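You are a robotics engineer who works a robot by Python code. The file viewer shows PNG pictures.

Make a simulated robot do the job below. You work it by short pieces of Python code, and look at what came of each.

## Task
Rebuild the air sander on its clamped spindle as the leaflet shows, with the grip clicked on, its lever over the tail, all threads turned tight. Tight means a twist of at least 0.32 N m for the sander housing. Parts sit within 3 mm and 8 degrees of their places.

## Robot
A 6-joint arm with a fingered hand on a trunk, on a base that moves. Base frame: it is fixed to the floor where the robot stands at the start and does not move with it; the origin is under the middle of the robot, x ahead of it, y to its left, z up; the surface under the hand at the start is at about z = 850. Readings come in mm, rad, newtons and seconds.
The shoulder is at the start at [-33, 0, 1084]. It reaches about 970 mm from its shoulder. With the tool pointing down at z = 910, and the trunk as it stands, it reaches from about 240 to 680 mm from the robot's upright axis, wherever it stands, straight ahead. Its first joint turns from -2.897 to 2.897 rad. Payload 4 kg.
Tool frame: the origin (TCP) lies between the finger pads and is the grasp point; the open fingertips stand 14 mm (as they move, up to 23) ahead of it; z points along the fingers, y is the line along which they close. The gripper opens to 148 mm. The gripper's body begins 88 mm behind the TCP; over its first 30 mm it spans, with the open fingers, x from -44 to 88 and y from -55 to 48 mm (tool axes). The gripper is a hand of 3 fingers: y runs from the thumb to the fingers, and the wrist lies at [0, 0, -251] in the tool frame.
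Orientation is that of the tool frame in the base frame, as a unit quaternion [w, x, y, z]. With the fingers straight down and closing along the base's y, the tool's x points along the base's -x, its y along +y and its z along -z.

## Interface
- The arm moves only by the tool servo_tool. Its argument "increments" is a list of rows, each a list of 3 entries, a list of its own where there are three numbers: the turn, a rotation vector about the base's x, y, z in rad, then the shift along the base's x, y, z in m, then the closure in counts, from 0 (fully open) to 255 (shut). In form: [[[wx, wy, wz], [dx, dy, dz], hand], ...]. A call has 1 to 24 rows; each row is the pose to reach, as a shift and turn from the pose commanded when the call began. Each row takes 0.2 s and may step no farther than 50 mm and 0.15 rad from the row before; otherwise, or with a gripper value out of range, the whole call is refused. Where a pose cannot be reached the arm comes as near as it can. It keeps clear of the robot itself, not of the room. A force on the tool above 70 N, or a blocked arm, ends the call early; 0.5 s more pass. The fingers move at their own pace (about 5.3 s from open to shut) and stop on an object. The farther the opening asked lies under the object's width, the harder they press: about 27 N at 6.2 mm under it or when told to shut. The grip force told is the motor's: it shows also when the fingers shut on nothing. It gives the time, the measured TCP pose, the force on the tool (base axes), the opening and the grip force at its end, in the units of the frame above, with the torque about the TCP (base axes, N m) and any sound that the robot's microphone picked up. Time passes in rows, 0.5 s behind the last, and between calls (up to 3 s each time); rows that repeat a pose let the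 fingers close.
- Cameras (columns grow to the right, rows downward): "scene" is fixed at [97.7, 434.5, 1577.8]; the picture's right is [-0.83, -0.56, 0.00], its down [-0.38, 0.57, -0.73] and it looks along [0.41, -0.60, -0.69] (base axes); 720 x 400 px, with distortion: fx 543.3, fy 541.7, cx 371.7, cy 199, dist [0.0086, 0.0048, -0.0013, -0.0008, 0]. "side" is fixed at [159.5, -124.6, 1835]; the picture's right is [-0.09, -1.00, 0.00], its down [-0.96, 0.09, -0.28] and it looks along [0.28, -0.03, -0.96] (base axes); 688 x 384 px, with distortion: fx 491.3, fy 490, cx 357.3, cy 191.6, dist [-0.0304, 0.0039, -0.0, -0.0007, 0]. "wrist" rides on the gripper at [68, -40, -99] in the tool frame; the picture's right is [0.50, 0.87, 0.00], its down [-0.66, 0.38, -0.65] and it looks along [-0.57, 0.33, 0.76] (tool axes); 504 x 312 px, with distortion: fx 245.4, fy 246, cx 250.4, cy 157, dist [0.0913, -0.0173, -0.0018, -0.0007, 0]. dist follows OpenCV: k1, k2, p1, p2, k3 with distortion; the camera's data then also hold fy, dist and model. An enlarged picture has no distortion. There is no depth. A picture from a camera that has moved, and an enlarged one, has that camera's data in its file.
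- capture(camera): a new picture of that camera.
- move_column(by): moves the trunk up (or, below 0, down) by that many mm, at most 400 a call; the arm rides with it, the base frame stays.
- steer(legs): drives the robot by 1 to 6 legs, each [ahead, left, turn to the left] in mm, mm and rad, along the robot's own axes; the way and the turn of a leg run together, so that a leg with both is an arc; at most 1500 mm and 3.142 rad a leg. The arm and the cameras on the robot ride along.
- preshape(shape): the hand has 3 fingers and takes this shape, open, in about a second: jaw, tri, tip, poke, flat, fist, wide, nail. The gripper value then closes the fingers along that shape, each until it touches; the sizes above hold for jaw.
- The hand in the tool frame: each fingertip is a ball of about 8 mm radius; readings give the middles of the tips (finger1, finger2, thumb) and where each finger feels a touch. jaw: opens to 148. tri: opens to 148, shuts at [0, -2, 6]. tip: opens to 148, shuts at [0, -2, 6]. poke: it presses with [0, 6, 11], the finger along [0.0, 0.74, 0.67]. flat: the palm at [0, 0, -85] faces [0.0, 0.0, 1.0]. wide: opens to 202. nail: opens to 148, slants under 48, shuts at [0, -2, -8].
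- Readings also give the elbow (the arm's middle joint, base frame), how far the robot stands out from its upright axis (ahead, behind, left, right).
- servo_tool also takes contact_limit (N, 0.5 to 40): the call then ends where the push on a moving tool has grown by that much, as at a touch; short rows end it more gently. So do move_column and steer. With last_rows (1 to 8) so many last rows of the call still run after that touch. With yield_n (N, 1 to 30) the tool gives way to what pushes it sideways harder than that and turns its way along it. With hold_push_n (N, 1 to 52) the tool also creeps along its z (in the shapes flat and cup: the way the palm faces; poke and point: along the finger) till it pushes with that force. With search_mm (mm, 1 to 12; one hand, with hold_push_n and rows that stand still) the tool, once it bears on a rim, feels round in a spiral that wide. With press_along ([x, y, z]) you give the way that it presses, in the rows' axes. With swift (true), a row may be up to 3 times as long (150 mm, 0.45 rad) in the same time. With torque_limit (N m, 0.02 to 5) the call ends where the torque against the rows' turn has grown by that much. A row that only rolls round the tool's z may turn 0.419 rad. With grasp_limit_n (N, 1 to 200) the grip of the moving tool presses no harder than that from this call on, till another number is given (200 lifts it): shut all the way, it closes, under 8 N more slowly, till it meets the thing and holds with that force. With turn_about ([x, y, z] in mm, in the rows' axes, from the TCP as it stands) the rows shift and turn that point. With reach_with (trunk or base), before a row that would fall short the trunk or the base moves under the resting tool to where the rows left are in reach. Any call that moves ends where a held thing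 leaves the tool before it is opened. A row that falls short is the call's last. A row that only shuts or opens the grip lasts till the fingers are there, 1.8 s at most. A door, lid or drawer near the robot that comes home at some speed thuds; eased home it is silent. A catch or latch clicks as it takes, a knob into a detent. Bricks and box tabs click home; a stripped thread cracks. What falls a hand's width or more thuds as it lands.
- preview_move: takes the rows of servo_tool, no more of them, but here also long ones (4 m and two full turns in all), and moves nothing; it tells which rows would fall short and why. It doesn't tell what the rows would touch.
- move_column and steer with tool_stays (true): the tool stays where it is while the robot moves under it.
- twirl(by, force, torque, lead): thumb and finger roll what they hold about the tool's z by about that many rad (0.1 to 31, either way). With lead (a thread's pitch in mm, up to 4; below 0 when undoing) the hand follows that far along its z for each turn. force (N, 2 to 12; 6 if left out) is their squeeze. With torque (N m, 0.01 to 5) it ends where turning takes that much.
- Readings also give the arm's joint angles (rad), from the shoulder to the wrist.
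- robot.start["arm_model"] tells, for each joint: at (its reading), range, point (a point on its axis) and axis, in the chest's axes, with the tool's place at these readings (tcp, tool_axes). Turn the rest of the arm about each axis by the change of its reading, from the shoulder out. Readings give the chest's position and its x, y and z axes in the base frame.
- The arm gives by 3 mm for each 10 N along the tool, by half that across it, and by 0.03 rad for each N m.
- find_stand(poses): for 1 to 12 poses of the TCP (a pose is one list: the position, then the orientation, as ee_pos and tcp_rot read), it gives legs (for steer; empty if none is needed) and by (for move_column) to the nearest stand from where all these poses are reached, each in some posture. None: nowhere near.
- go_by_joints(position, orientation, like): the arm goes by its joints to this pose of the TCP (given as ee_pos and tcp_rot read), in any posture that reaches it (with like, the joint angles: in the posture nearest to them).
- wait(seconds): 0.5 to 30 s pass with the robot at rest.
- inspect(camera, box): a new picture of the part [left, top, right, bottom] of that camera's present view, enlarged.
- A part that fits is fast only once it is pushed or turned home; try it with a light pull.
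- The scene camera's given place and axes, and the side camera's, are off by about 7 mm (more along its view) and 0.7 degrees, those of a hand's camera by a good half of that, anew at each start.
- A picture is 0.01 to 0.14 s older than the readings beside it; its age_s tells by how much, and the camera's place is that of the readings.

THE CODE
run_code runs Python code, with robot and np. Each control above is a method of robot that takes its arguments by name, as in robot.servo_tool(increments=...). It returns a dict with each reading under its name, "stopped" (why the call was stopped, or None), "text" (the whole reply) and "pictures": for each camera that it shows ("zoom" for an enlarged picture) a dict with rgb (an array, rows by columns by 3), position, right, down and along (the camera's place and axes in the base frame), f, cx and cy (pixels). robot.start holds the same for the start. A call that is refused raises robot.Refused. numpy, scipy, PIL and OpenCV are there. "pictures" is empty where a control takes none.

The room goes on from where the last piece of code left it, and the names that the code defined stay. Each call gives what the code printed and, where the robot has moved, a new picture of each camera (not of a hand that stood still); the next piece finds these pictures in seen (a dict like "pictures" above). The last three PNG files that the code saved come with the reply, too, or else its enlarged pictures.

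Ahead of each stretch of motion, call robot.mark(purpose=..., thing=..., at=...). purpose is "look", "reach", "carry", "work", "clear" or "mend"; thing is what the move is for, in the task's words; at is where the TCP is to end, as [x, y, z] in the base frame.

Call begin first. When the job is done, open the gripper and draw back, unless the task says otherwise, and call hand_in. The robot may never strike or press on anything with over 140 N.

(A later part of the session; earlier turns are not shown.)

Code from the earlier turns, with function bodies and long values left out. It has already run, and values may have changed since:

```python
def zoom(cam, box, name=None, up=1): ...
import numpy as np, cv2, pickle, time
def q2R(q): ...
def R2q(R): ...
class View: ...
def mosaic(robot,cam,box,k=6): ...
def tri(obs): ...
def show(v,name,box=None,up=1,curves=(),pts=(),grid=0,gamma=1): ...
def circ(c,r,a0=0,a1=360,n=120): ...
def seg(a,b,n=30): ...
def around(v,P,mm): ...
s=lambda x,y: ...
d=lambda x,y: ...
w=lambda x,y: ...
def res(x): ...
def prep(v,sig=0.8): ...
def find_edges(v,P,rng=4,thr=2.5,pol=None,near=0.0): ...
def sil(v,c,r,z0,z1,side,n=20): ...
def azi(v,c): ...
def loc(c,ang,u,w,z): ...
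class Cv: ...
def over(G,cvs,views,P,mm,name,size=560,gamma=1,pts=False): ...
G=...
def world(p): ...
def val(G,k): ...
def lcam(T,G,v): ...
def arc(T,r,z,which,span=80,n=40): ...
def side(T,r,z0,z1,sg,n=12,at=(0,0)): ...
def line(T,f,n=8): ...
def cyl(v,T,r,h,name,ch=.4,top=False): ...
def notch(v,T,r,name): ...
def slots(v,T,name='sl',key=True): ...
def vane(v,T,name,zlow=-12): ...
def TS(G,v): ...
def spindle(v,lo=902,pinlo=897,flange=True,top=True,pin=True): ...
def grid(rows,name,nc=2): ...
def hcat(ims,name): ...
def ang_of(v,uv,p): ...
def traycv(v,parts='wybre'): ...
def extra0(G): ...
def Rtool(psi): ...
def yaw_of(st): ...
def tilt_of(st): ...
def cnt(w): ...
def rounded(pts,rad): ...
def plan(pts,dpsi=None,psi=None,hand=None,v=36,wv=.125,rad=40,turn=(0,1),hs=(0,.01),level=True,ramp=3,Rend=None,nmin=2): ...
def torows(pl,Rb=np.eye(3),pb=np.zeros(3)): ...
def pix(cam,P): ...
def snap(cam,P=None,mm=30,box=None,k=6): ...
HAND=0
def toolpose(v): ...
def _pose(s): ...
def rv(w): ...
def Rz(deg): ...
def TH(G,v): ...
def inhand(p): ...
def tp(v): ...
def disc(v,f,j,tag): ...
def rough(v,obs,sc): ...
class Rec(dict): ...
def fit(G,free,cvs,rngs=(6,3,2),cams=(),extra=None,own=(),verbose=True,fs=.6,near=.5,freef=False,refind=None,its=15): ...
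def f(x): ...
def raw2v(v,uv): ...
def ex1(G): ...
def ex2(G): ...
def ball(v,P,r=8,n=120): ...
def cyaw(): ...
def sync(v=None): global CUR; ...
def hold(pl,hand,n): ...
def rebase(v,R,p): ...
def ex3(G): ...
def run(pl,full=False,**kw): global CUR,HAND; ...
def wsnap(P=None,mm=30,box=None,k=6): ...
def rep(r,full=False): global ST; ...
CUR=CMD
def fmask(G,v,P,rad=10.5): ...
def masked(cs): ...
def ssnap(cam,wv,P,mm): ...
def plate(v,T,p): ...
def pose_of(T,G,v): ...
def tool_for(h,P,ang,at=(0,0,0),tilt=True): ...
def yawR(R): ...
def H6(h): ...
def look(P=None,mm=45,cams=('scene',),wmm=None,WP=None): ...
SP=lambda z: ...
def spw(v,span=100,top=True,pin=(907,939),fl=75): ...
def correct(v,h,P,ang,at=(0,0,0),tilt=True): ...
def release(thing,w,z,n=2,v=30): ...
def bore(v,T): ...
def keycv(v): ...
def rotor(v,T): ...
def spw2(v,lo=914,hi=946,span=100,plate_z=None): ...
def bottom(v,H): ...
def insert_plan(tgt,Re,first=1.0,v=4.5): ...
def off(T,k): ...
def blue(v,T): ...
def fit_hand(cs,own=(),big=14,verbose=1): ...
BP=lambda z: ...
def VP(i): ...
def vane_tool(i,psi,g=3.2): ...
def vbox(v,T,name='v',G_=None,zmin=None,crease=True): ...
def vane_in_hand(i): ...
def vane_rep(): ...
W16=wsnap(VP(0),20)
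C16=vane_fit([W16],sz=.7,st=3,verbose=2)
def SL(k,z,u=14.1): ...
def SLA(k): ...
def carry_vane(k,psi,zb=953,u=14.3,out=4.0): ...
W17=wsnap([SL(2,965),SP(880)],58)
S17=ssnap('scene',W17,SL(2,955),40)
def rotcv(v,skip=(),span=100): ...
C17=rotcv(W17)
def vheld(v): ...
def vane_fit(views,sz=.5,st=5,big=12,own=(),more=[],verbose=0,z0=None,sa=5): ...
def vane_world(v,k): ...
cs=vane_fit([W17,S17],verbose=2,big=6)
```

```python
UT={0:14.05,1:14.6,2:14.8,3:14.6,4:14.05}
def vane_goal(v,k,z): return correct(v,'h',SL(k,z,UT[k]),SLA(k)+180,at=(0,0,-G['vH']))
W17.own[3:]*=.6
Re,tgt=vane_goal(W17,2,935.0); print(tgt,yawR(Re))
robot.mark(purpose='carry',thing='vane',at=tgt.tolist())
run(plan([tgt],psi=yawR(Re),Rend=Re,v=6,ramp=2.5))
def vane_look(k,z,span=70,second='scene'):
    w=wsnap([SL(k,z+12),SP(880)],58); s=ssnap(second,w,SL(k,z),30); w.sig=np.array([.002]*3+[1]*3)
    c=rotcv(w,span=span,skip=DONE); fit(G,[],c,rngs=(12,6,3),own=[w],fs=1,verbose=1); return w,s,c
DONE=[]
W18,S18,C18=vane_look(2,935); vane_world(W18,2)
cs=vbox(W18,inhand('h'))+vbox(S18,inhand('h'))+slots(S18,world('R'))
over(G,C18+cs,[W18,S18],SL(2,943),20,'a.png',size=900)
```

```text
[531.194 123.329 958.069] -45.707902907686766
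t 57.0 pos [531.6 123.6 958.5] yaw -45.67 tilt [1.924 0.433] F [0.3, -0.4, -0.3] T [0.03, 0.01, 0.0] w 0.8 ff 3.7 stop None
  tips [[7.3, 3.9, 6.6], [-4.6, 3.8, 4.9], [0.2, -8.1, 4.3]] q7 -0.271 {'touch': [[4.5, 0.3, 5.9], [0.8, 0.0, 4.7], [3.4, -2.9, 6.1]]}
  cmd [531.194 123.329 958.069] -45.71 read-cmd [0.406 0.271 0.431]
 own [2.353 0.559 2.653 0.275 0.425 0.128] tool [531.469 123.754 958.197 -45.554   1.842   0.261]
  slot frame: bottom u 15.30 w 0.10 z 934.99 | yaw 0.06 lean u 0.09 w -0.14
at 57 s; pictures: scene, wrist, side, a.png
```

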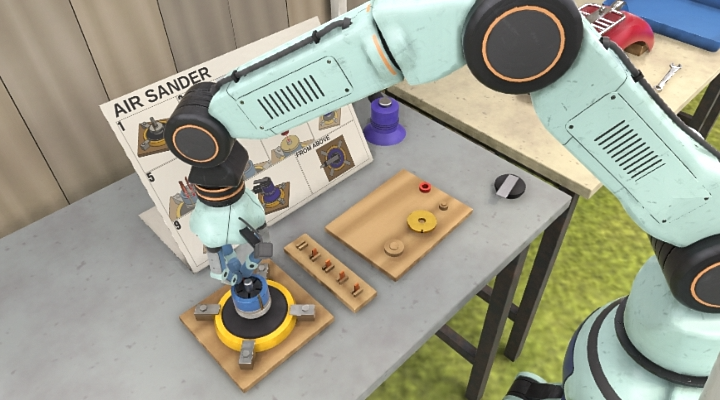

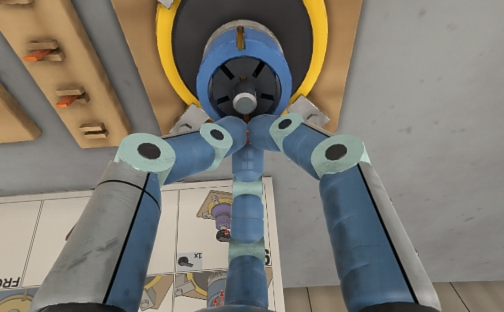

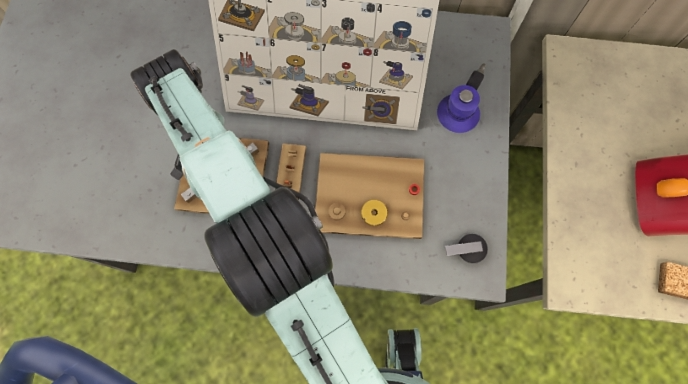

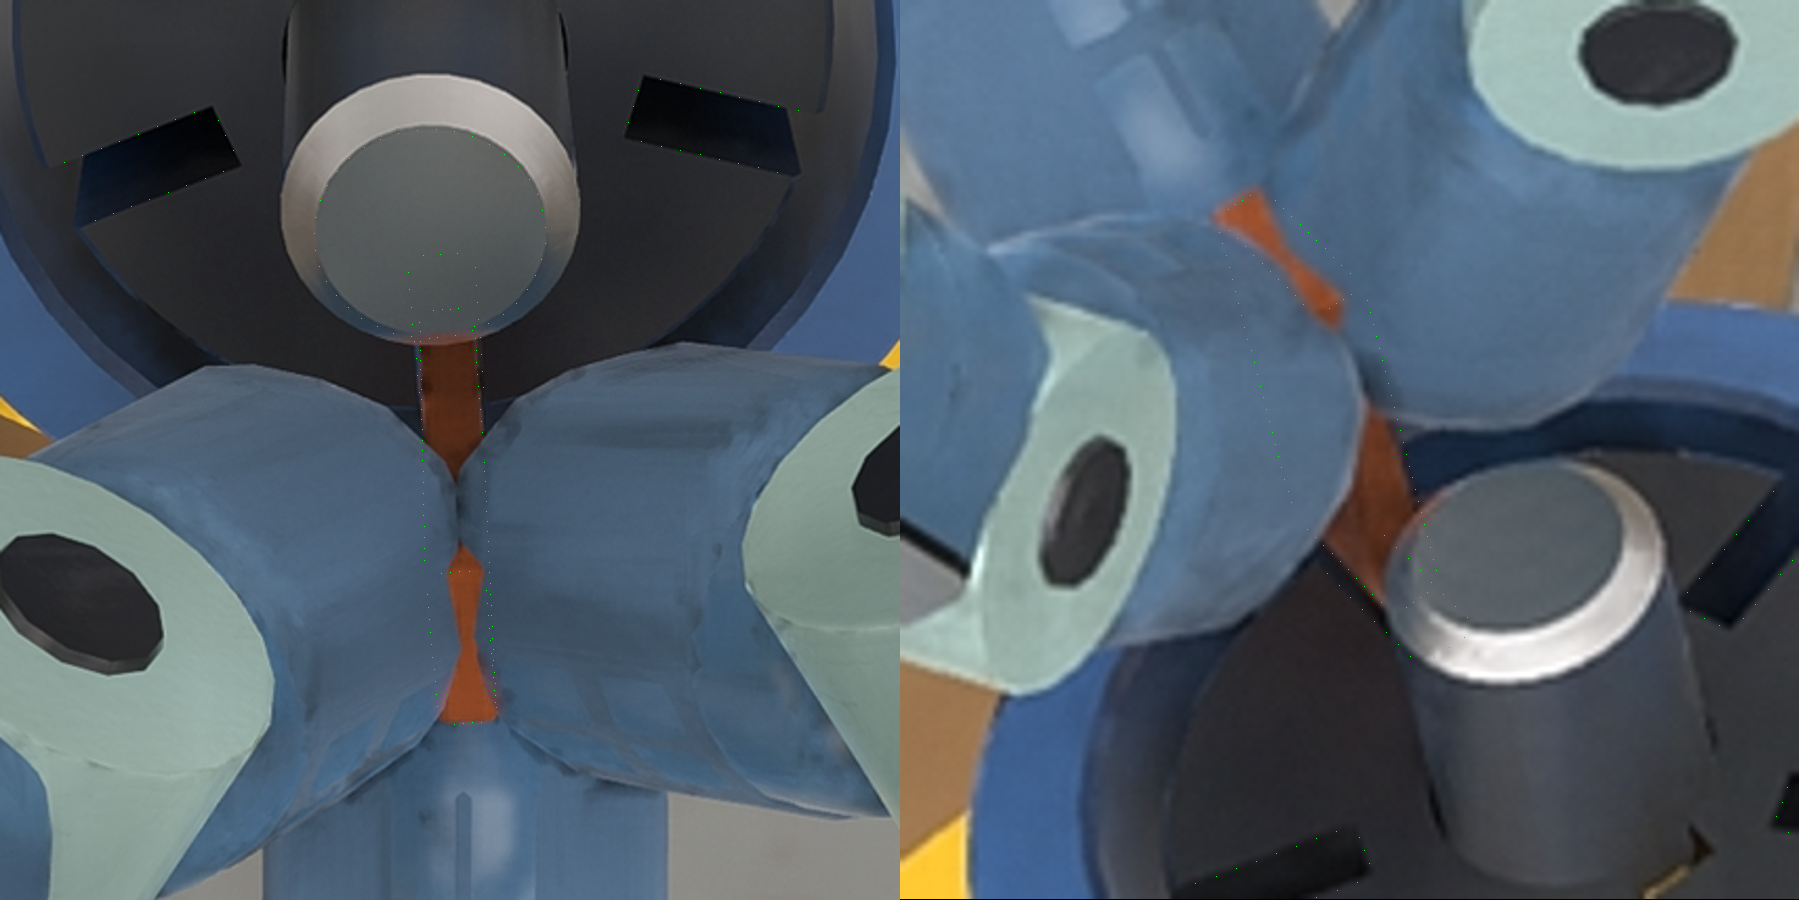

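```python
def vane_insert(k,du,dw,dz):
    d=Rz(SLA(k))@[du,dw,dz]; tgt=CUR[1]+d
    robot.mark(purpose='carry',thing='vane',at=tgt.tolist())
    return run(insert_plan(tgt,CUR[0],first=.6,v=1.6),contact_limit=2)
vane_insert(2,-.3,-.05,-8.3)
W19,S19,C19=vane_look(2,930,span=55); vane_world(W19,2)
cs=vbox(W19,inhand('h'))+vbox(S19,inhand('h'))+slots(S19,world('R'))
over(G,C19+cs,[W19,S19],SL(2,940),20,'a.png',size=800)
```

```text
t 58.5 pos [532.3 123.9 950.2] yaw -45.52 tilt [1.878 0.33 ] F [0.0, -0.5, -0.2] T [0.0, -0.04, -0.04] w 0.7 ff 4.1 stop None
  tips [[7.3, 3.9, 6.6], [-4.8, 3.0, 4.8], [-0.3, -7.4, 6.0]] q7 -0.271 {'touch': [[4.6, -0.8, 5.5], [-0.1, -0.3, 5.3], [3.0, -2.7, 6.3]]}
  cmd [530.89  123.342 949.769] -45.71 read-cmd [1.41  0.558 0.431]
 own [ 2.106 -0.024  2.833  0.052  0.735  0.38 ] tool [530.943 124.077 950.149 -45.543   1.828   0.228]
  slot frame: bottom u 14.73 w 0.30 z 926.94 | yaw 0.07 lean u 0.05 w -0.14
at 59 s; pictures: scene, wrist, side, a.png
```

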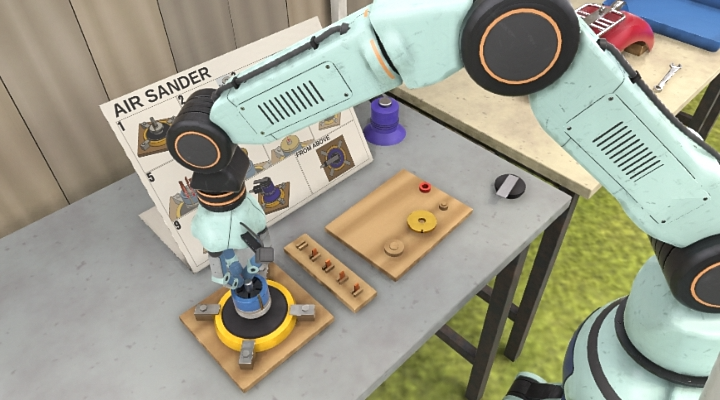

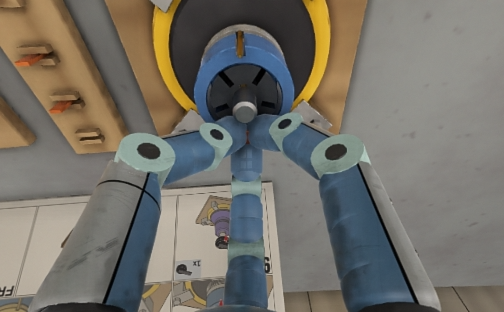

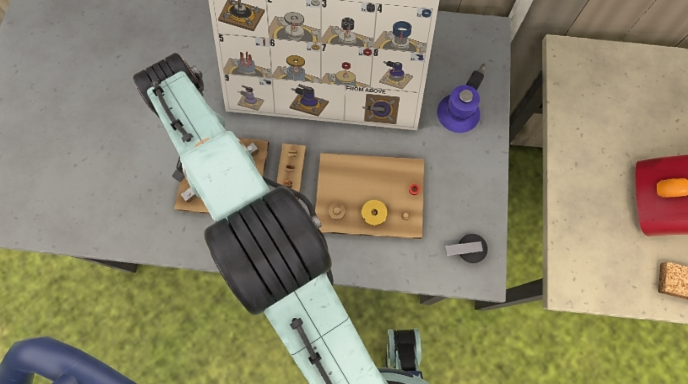

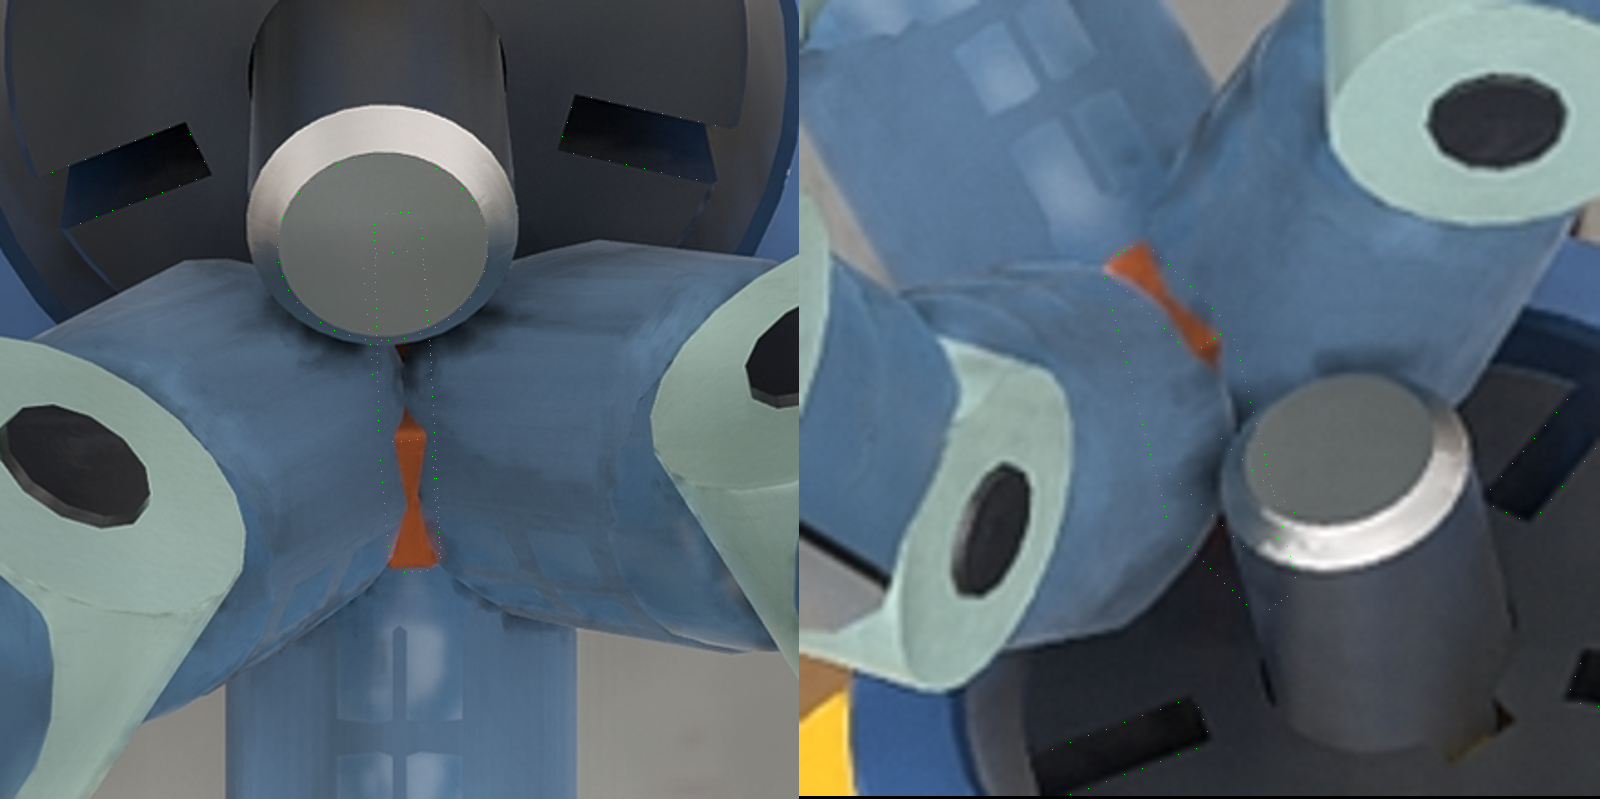

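```python
release('vane',14,978,n=2,v=16)
W20,S20,C20=vane_look(2,935)
over(G,[],[W20,S20],SP(938),28,'a.png',size=700)
```

```text
t 60.7 pos [530.8 124.9 979. ] yaw -45.54 tilt [ 0.467 -0.072] F [0.0, 0.4, 0.7] T [0.01, 0.02, 0.03] w 14.8 ff 0.1 stop None
  tips [[12.1, 7.5, 6.1], [-12.7, 6.5, 6.2], [0.0, -14.3, 6.4]] q7 -0.243 {}
  cmd [530.89  123.342 978.   ] -45.71 read-cmd [-0.09   1.558  1.   ]
 own [ 6.285  1.787  2.77  -0.038  0.793  0.447] tool [530.852 124.136 978.447 -45.549   0.36    0.103]
at 61 s; pictures: scene, wrist, side, a.png
```

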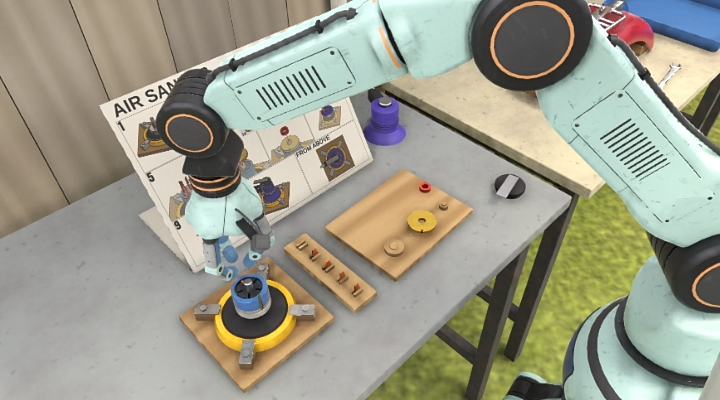

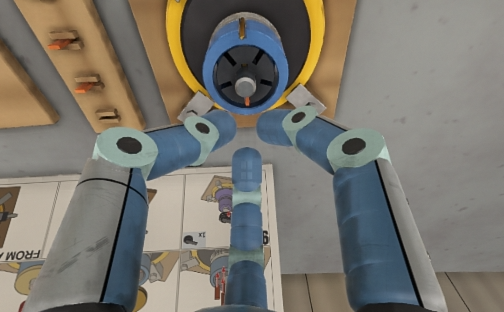

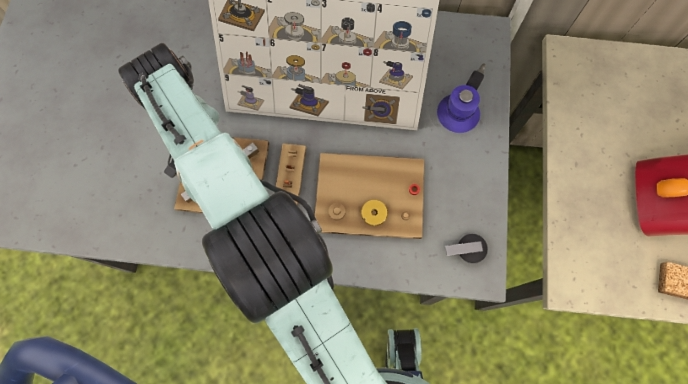

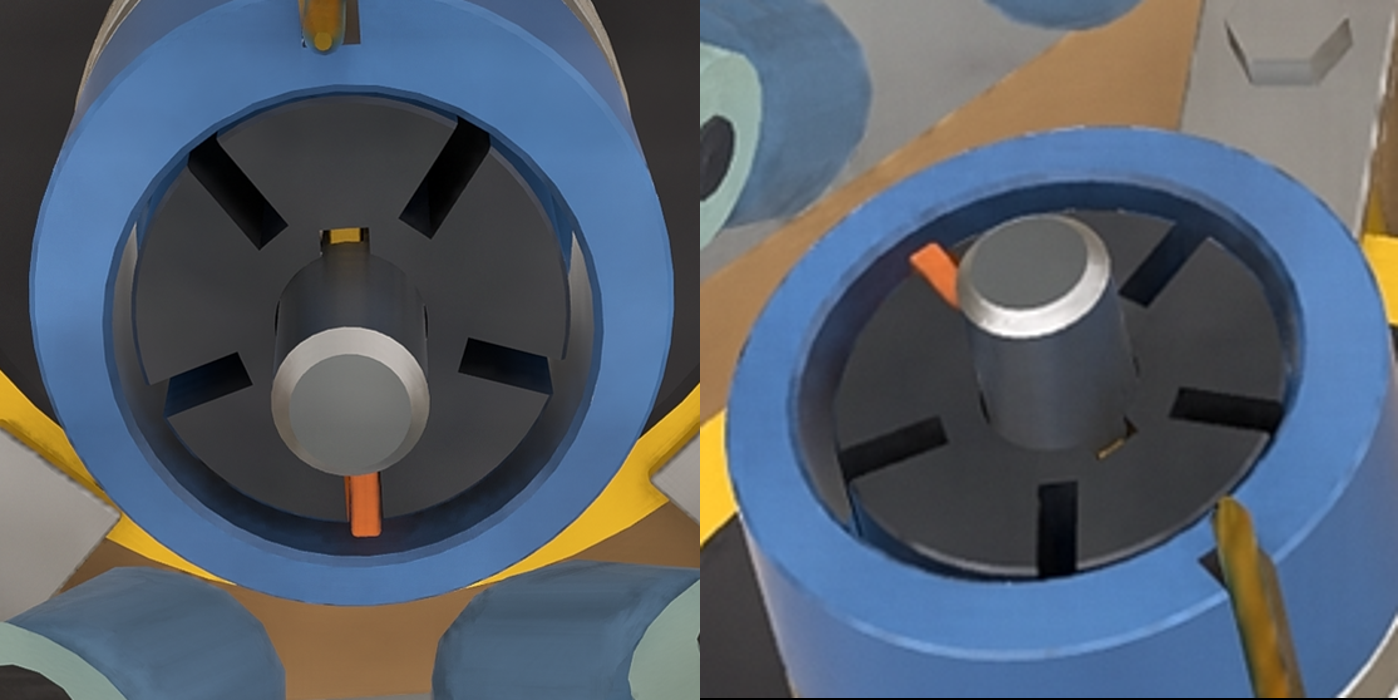

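```python
DONE=[2]
def vane_reach(i,psi):
    tgt=vane_tool(i,psi)
    robot.mark(purpose='reach',thing='vane',at=tgt.tolist())
    run(plan([[tgt[0],tgt[1],985],tgt],dpsi=psi-cyaw(),hand=cnt(14),v=30,wv=.145,rad=50,turn=(0,.85),ramp=4))
    w=wsnap(VP(i),20); vane_in_hand(i)
    g0={k:G[k] for k in H6('h')}; sg=dict(hx=2,hy=2,hz=.15,ha=1,htx=.3,hty=.3); ex=lambda G:[(G[k]-g0[k])/sg[k] for k in g0]
    for rn in ((16,8),(5,3)):
        cs=vbox(w,inhand('h')); fit(G,H6('h'),cs,rngs=rn,extra=ex,fs=1,verbose=0)
    vane_rep(); over(G,cs,[w],VP(i),18,'a.png',size=500); return w
def vane_close(i):
    q=np.array([G['hx'],G['hy'],0])@Rz(210); d=Rz(210+cyaw())@[q[0]-5.2,q[1]-0.0,0]
    if np.linalg.norm(d)<.25: d*=0
    robot.mark(purpose='reach',thing='vane',at=(CUR[1]+d).tolist())
    run(([(np.eye(3),d,HAND)] if d.any() else [])+[(np.eye(3),d,255)],grasp_limit_n=6)
    w=wsnap(VP(i),20); G.update(ha=211,hx=-4.3,hy=-2.2,hz=-2.2,htx=1,hty=-2)
    cs=vane_fit([w],sz=.3); over(G,cs,[w],VP(i)-[0,0,8],14,'b.png',size=500,pts=True); return w
vane_reach(1,-131.5)
```

```text
t 64.4 pos [509.3 -18.5 884.8] yaw -131.48 tilt [-0.057 -0.152] F [0.0, 0.3, -0.8] T [0.01, 0.0, -0.02] w 14.8 ff 0.0 stop None
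  tips [[12.1, 7.5, 6.1], [-12.7, 6.5, 6.2], [0.0, -14.3, 6.4]] q7 1.033 {}
  cmd [508.422 -19.305 885.115] -131.50 read-cmd [ 0.878  0.805 -0.315]
  in hand: out 4.79 lat -0.27 z -2.45 yaw 0.05 lean out 0.16 lean lat -0.16
at 64 s; pictures: scene, wrist, side, a.png
```

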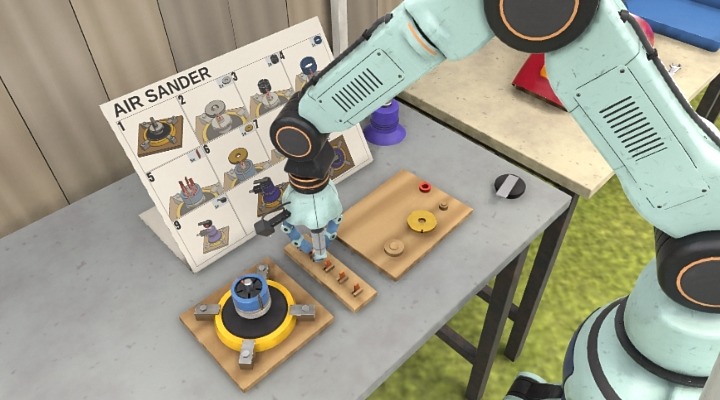

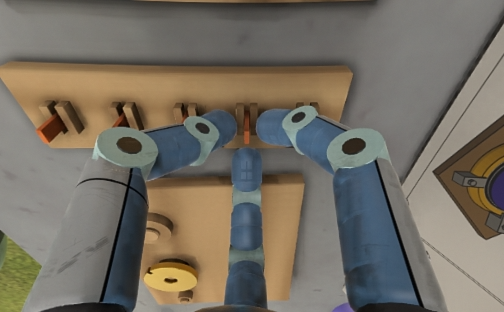

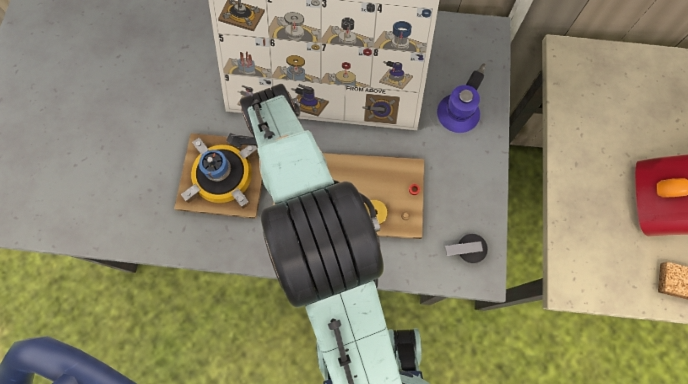

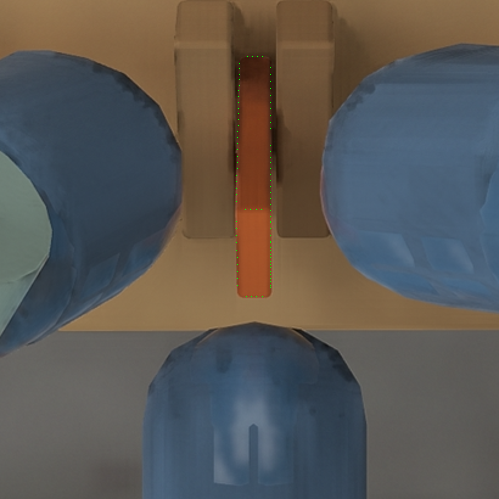

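```python
def vane_close(i):
    q=np.array([G['hx'],G['hy'],0])@Rz(210); d=Rz(210+cyaw())@[q[0]-5.0,q[1]+.2,0]
    if np.linalg.norm(d)<.45: d*=0
    d*=.8
    robot.mark(purpose='reach',thing='vane',at=(CUR[1]+d).tolist())
    r=run(([(np.eye(3),d,HAND)] if d.any() else [])+[(np.eye(3),d,255)],grasp_limit_n=6)
    w=wsnap(VP(i),20); G.update(ha=211,hx=-4.3,hy=-2.2,hz=-2.2,htx=0,hty=-2)
    cs=vane_fit([w],sz=.3); over(G,cs,[w],VP(i)-[0,0,8],14,'b.png',size=500,pts=True); return r
def vane_over(k,psi):
    carry_vane(k,psi,out=4.4,u=UT[k])
    w,s,c=vane_look(k,955,span=100)
    cs=vane_fit([w],sz=.25,z0=-2.1,verbose=2); vane_world(w,k)
    over(G,cs+vbox(s,inhand('h')),[w,s],SL(k,961),16,'a.png',size=700,pts=True); return w,s
r=vane_close(1)
if all(t is not None for t in r['touch'][::2]): W21,S21=vane_over(0,-186)
```

```text
t 65.6 pos [509.3 -18.4 885. ] yaw -131.48 tilt [ 0.047 -0.104] F [-0.4, 0.3, 0.5] T [0.0, 0.03, 0.01] w 0.3 ff 4.0 stop None
  tips [[8.0, 4.7, 5.6], [-4.6, 3.0, 4.7], [0.6, -6.7, 5.4]] q7 1.031 {'mean force': [-0.15, 0.2, 0.36], 'touch': [[4.7, -0.2, 6.5], [0.3, -0.2, 5.2], [3.6, -1.3, 6.5]]}
  cmd [508.422 -19.305 885.115] -131.50 read-cmd [ 0.878  0.905 -0.115]
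  in hand: out 4.54 lat -1.19 z -2.19 yaw 1.89 lean out 3.23 lean lat -2.02
t 68.7 pos [496.3 121.7 975.9] yaw 174.27 tilt [-0.223  0.126] F [0.2, 0.5, -0.3] T [0.01, -0.02, -0.04] w 0.3 ff 4.2 stop None
  tips [[8.0, 4.7, 5.6], [-5.9, 3.6, 5.2], [0.6, -6.7, 5.4]] q7 2.244 {'touch': [[4.3, -0.4, 5.8], [0.7, 0.0, 4.5], [2.4, -1.4, 5.9]]}
  cmd [495.344 121.299 976.7  ] 174.00 read-cmd [ 0.956  0.401 -0.8  ]
 own [ 4.247  5.086  1.685 -0.948  0.011 -2.728] tool [494.395 121.31  973.972 174.097   0.243   0.292]
hx=-4.33(0.18) hy=-1.31(0.12) hz=-2.00(0.24) ha=210.82(1.29) htx=0.42(0.47) hty=-2.53(0.36)
v/wr:12:-0.2/0.2 v/wr:12:-0.2/0.2 bot/wr:4:-0.1/0.1 far/wr:4:-0.3/0.3 crease/wr:2:-2.1/2.1 tc/wr:2:-0.2/0.2 tc/wr:2:-0.2/0.2
  in hand: out 4.40 lat -1.03 z -2.00 yaw 0.82 lean out 2.40 lean lat -0.90
  slot frame: bottom u 15.87 w 0.16 z 950.68 | yaw 0.96 lean u -2.57 w 1.23
at 69 s; pictures: scene, wrist, side, b.png, a.png
```

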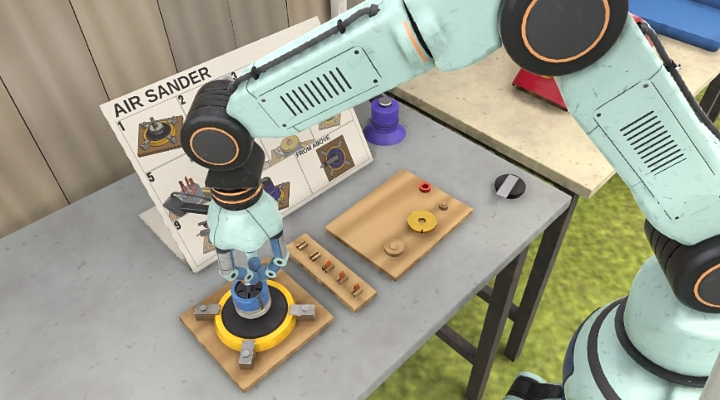

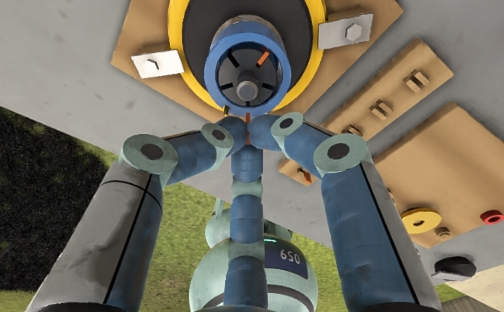

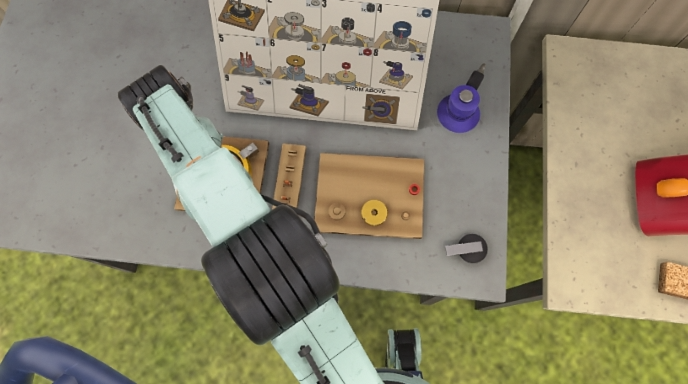

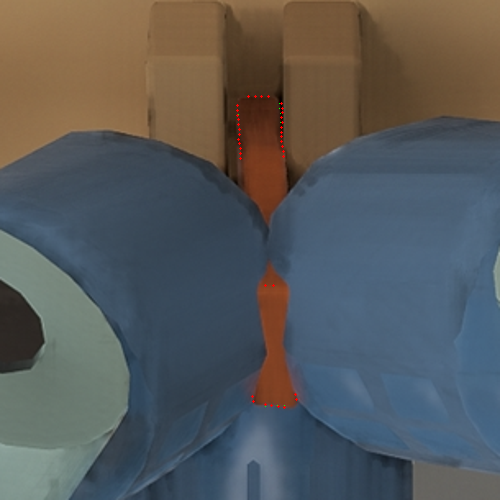

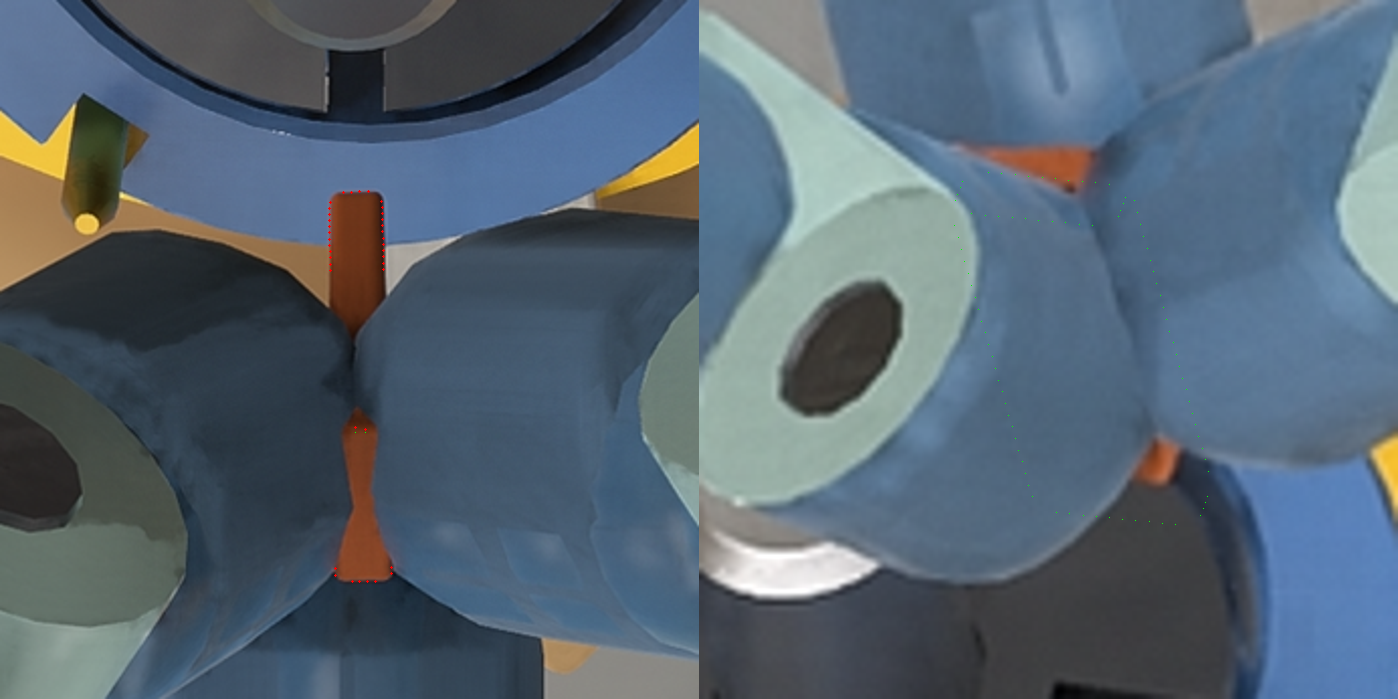

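```python
c=rotcv(W21,skip=DONE)
a=over(G,c,[W21],SP(920),50,None,size=800)
W21.own[:]=0
b=over(G,c,[W21],SP(920),50,None,size=800); hcat([a,b],'a.png')
fit(G,[],c,rngs=(6,4,3),own=[W21],fs=1,verbose=2)
```

```text
own [-2.647  0.932  3.215  0.09   0.598 -0.011] tool [495.434 121.897 976.689 174.184  -0.152   0.053]
sl/wr:3:0.3/0.3 sl/wr:3:1.6/1.6 sl/wr:8:0.1/0.1 sl/wr:8:0.1/0.1 slb/wr:3:-0.6/0.6 sl/wr:8:-1.1/1.1 sl/wr:8:-0.9/0.9 slb/wr:3:0.6/0.6 sl/wr:8:-0.2/0.2 sl/wr:8:-0.1/0.1 slb/wr:3:0.9/0.9 bN/wr:11:-1.7/1.7 bS/wr:11:0.3/0.3 bS/wr:10:-0.3/1.2 boreN/wr:9:-0.5/1.9 blk/wr:39:0.3/0.3 top/wr:40:0.3/0.4
at 69 s; pictures: a.png
```

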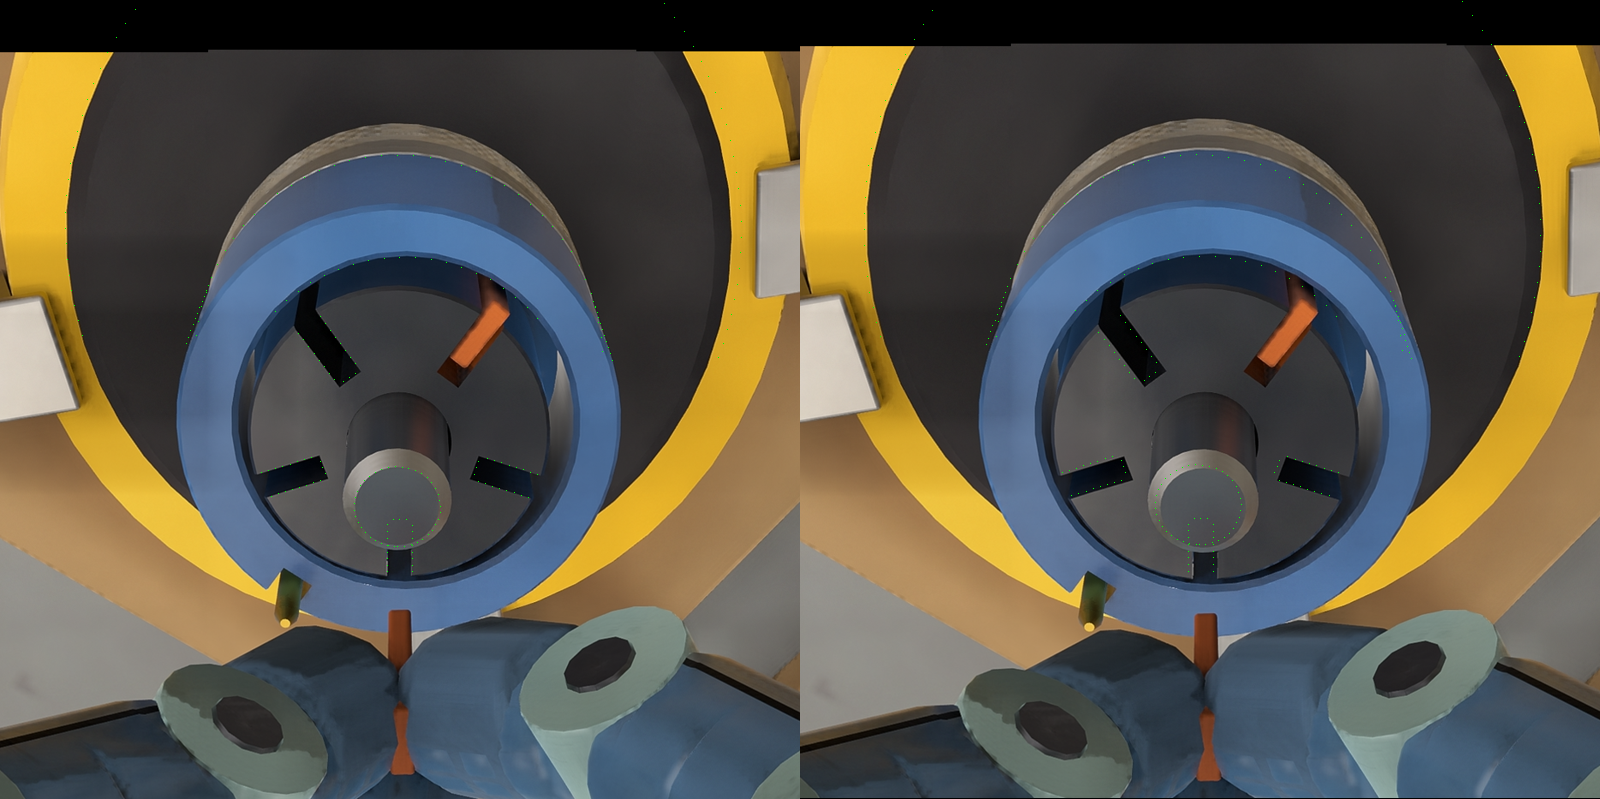

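```python
def pose_fit(w,span=100,verbose=1):
    c=[a for a in rotcv(w,span=span,skip=DONE) if a.name not in('bN','boreN')]
    w.own[:]=0; w.own[4]=.5; w.sig=np.array([.0003]*3+[1,1,.03])
    fit(G,[],[a for a in c if a.name in('blk','sl','slb')],rngs=(12,6),own=[w],fs=1,verbose=0)
    w.sig=np.array([.002]*3+[1,1,.5]); fit(G,[],c,rngs=(5,3),own=[w],fs=1,verbose=verbose)
    print('  resid',{n:round(float(np.median(abs(np.concatenate([a.res(G) for a in c if a.name==n]+[[0]])))),2) for n in('blk','sl','top','bS')})
    return c
def vane_look(k,z,span=70,second='scene'):
    w=wsnap([SL(k,z+12),SP(880)],58); s=ssnap(second,w,SL(k,z),30); return w,s,pose_fit(w,span)
pose_fit(W21); vane_world(W21,0)
D21=ssnap('side',W21,SL(0,960),30)
over(G,vbox(S21,inhand('h'))+vbox(D21,inhand('h')),[S21,D21],SL(0,961),14,'a.png',size=600)
```

```text
own [-2.716  0.872  3.438  0.094  0.612  0.007] tool [495.437 121.911 976.707 174.197  -0.156   0.05 ]
  resid {'blk': 0.29, 'sl': 0.23, 'top': 0.48, 'bS': 0.53}
  slot frame: bottom u 14.65 w 0.21 z 953.43 | yaw 1.04 lean u -2.51 w 0.77
at 69 s; pictures: a.png
```

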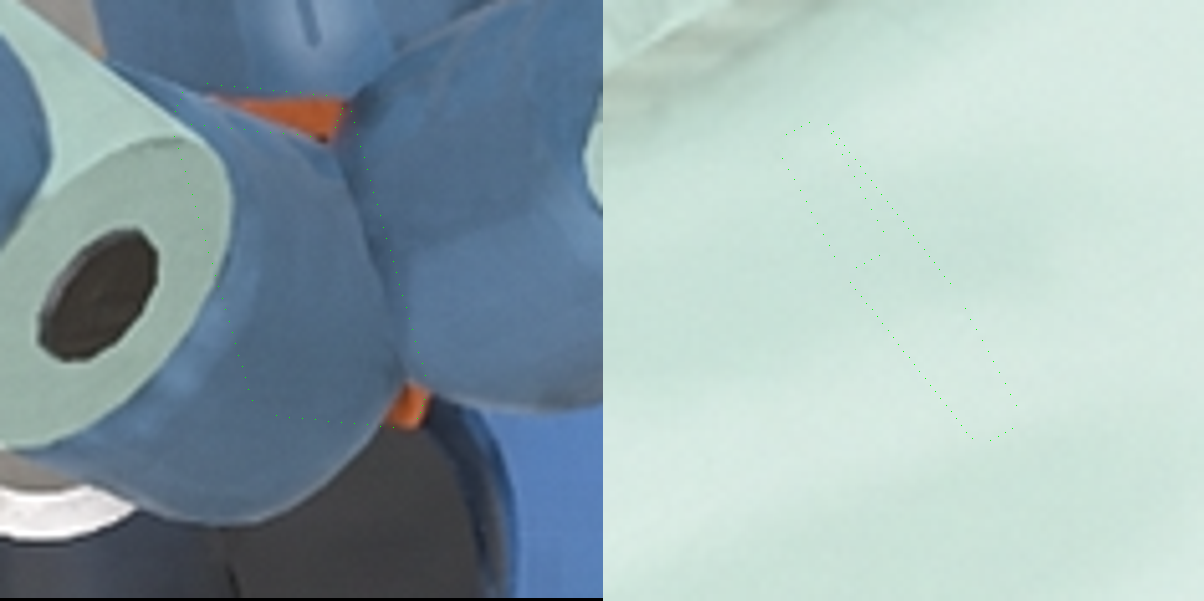

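```python
UT.update({0:14.3,4:14.3})
def vane_down(w,k):
    Re,tgt=vane_goal(w,k,935.4)
    robot.mark(purpose='carry',thing='vane',at=tgt.tolist())
    run(plan([tgt],psi=yawR(Re),Rend=Re,v=6,ramp=2.5))
    w,s,c=vane_look(k,935); b=vane_world(w,k)
    cs=vbox(w,inhand('h'))+vbox(s,inhand('h'))+slots(s,world('R'))
    over(G,c+cs,[w,s],SL(k,943),20,'a.png',size=700); return w,b
W22,b=vane_down(W21,0)
```

```text
t 70.1 pos [496.  122.4 959.7] yaw 173.11 tilt [ 0.313 -2.429] F [-0.3, -0.5, 0.3] T [-0.02, 0.02, 0.04] w 0.2 ff 4.2 stop None
  tips [[8.0, 4.7, 5.6], [-5.9, 3.6, 5.2], [0.6, -6.7, 5.4]] q7 2.295 {'touch': [[4.0, 0.1, 6.0], [-0.1, 0.5, 5.0], [3.6, -2.0, 5.5]]}
  cmd [494.504 121.586 958.486] 172.95 read-cmd [1.496 0.814 1.214]
 own [ 0.162  0.558  1.291 -0.256  1.334  0.484] tool [494.248 122.921 958.97  173.027   0.28   -2.579]
  resid {'blk': 0.3, 'sl': 0.43, 'top': 0.48, 'bS': 0.39}
  slot frame: bottom u 14.29 w -0.85 z 935.88 | yaw -0.12 lean u 0.08 w 0.14
at 70 s; pictures: scene, wrist, side, a.png
```

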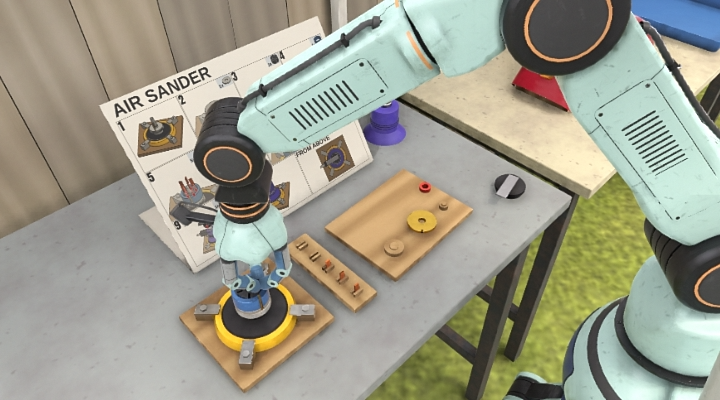

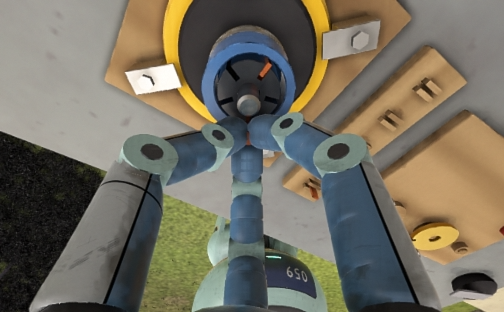

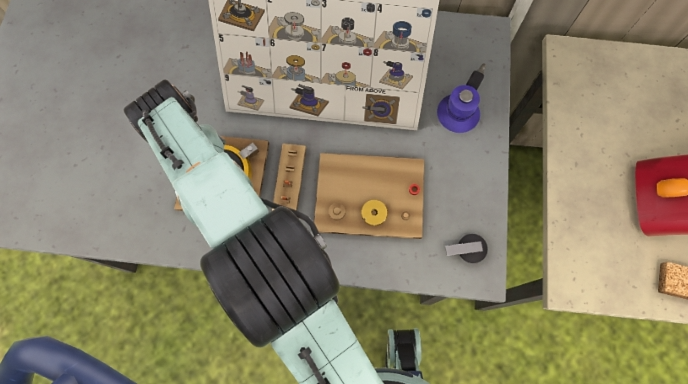

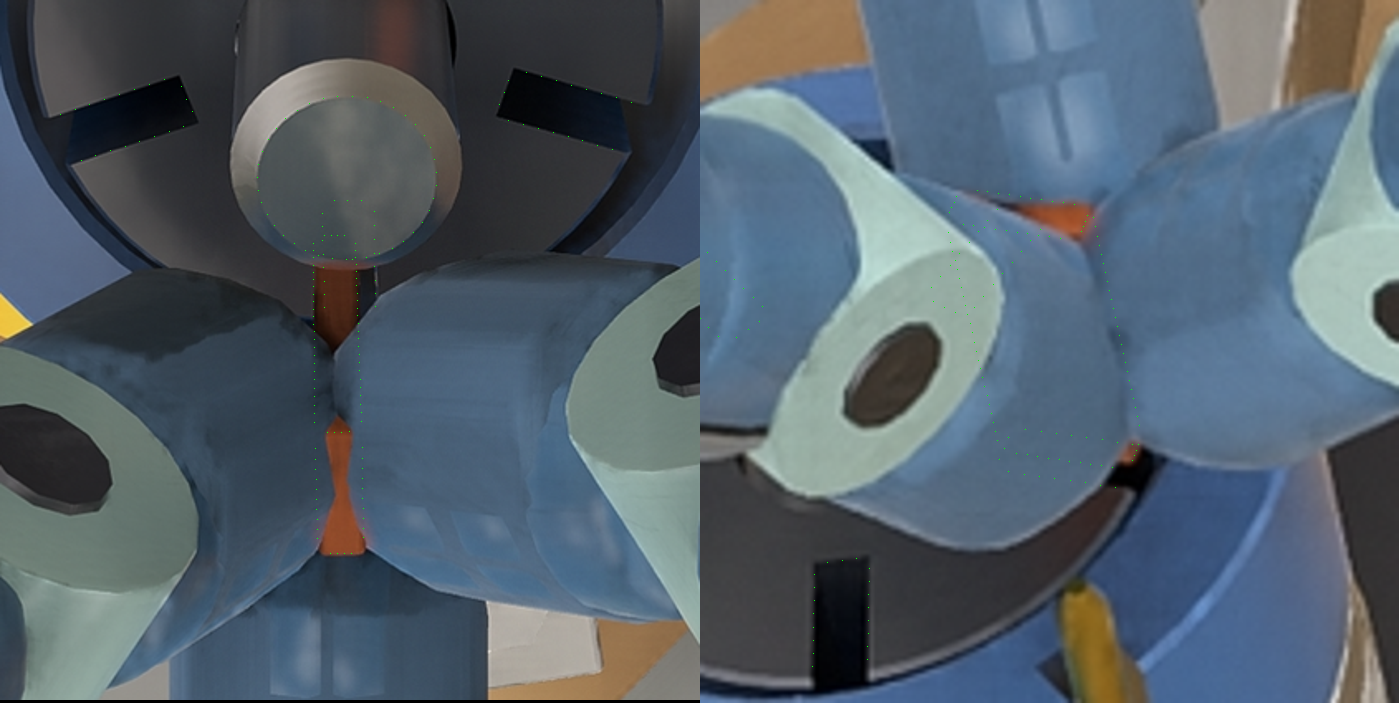

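```python
def vane_nudge(k,du,dw,dz):
    d=Rz(SLA(k))@[du,dw,dz]; robot.mark(purpose='carry',thing='vane',at=(CUR[1]+d).tolist())
    run([(np.eye(3),d*.6,HAND),(np.eye(3),d,HAND)])
    w,s,c=vane_look(k,935); b=vane_world(w,k)
    cs=vbox(w,inhand('h'))+vbox(s,inhand('h'))+slots(s,world('R'))
    over(G,c+cs,[w,s],SL(k,943),20,'a.png',size=700); return w,b
W22,b=vane_nudge(0,0,.7,-1.5)
```

```text
t 70.8 pos [495.4 121.  956.4] yaw 173.11 tilt [ 0.313 -2.429] F [-0.3, 0.0, -0.4] T [-0.01, -0.02, 0.01] w 0.2 ff 4.4 stop None
  tips [[8.0, 4.7, 5.6], [-5.9, 3.6, 5.2], [0.6, -6.7, 5.4]] q7 2.293 {'touch': [[5.3, -0.4, 5.6], [0.0, 0.1, 5.2], [2.7, -1.0, 5.7]]}
  cmd [494.789 120.947 956.986] 172.95 read-cmd [ 0.611  0.053 -0.586]
 own [1.08  0.49  1.436 0.008 1.016 0.057] tool [494.797 121.963 957.043 173.033   0.332  -2.583]
  resid {'blk': 0.32, 'sl': 0.38, 'top': 0.47, 'bS': 0.79}
  slot frame: bottom u 14.17 w 0.23 z 933.95 | yaw -0.11 lean u 0.11 w 0.19
at 71 s; pictures: scene, wrist, side, a.png
```

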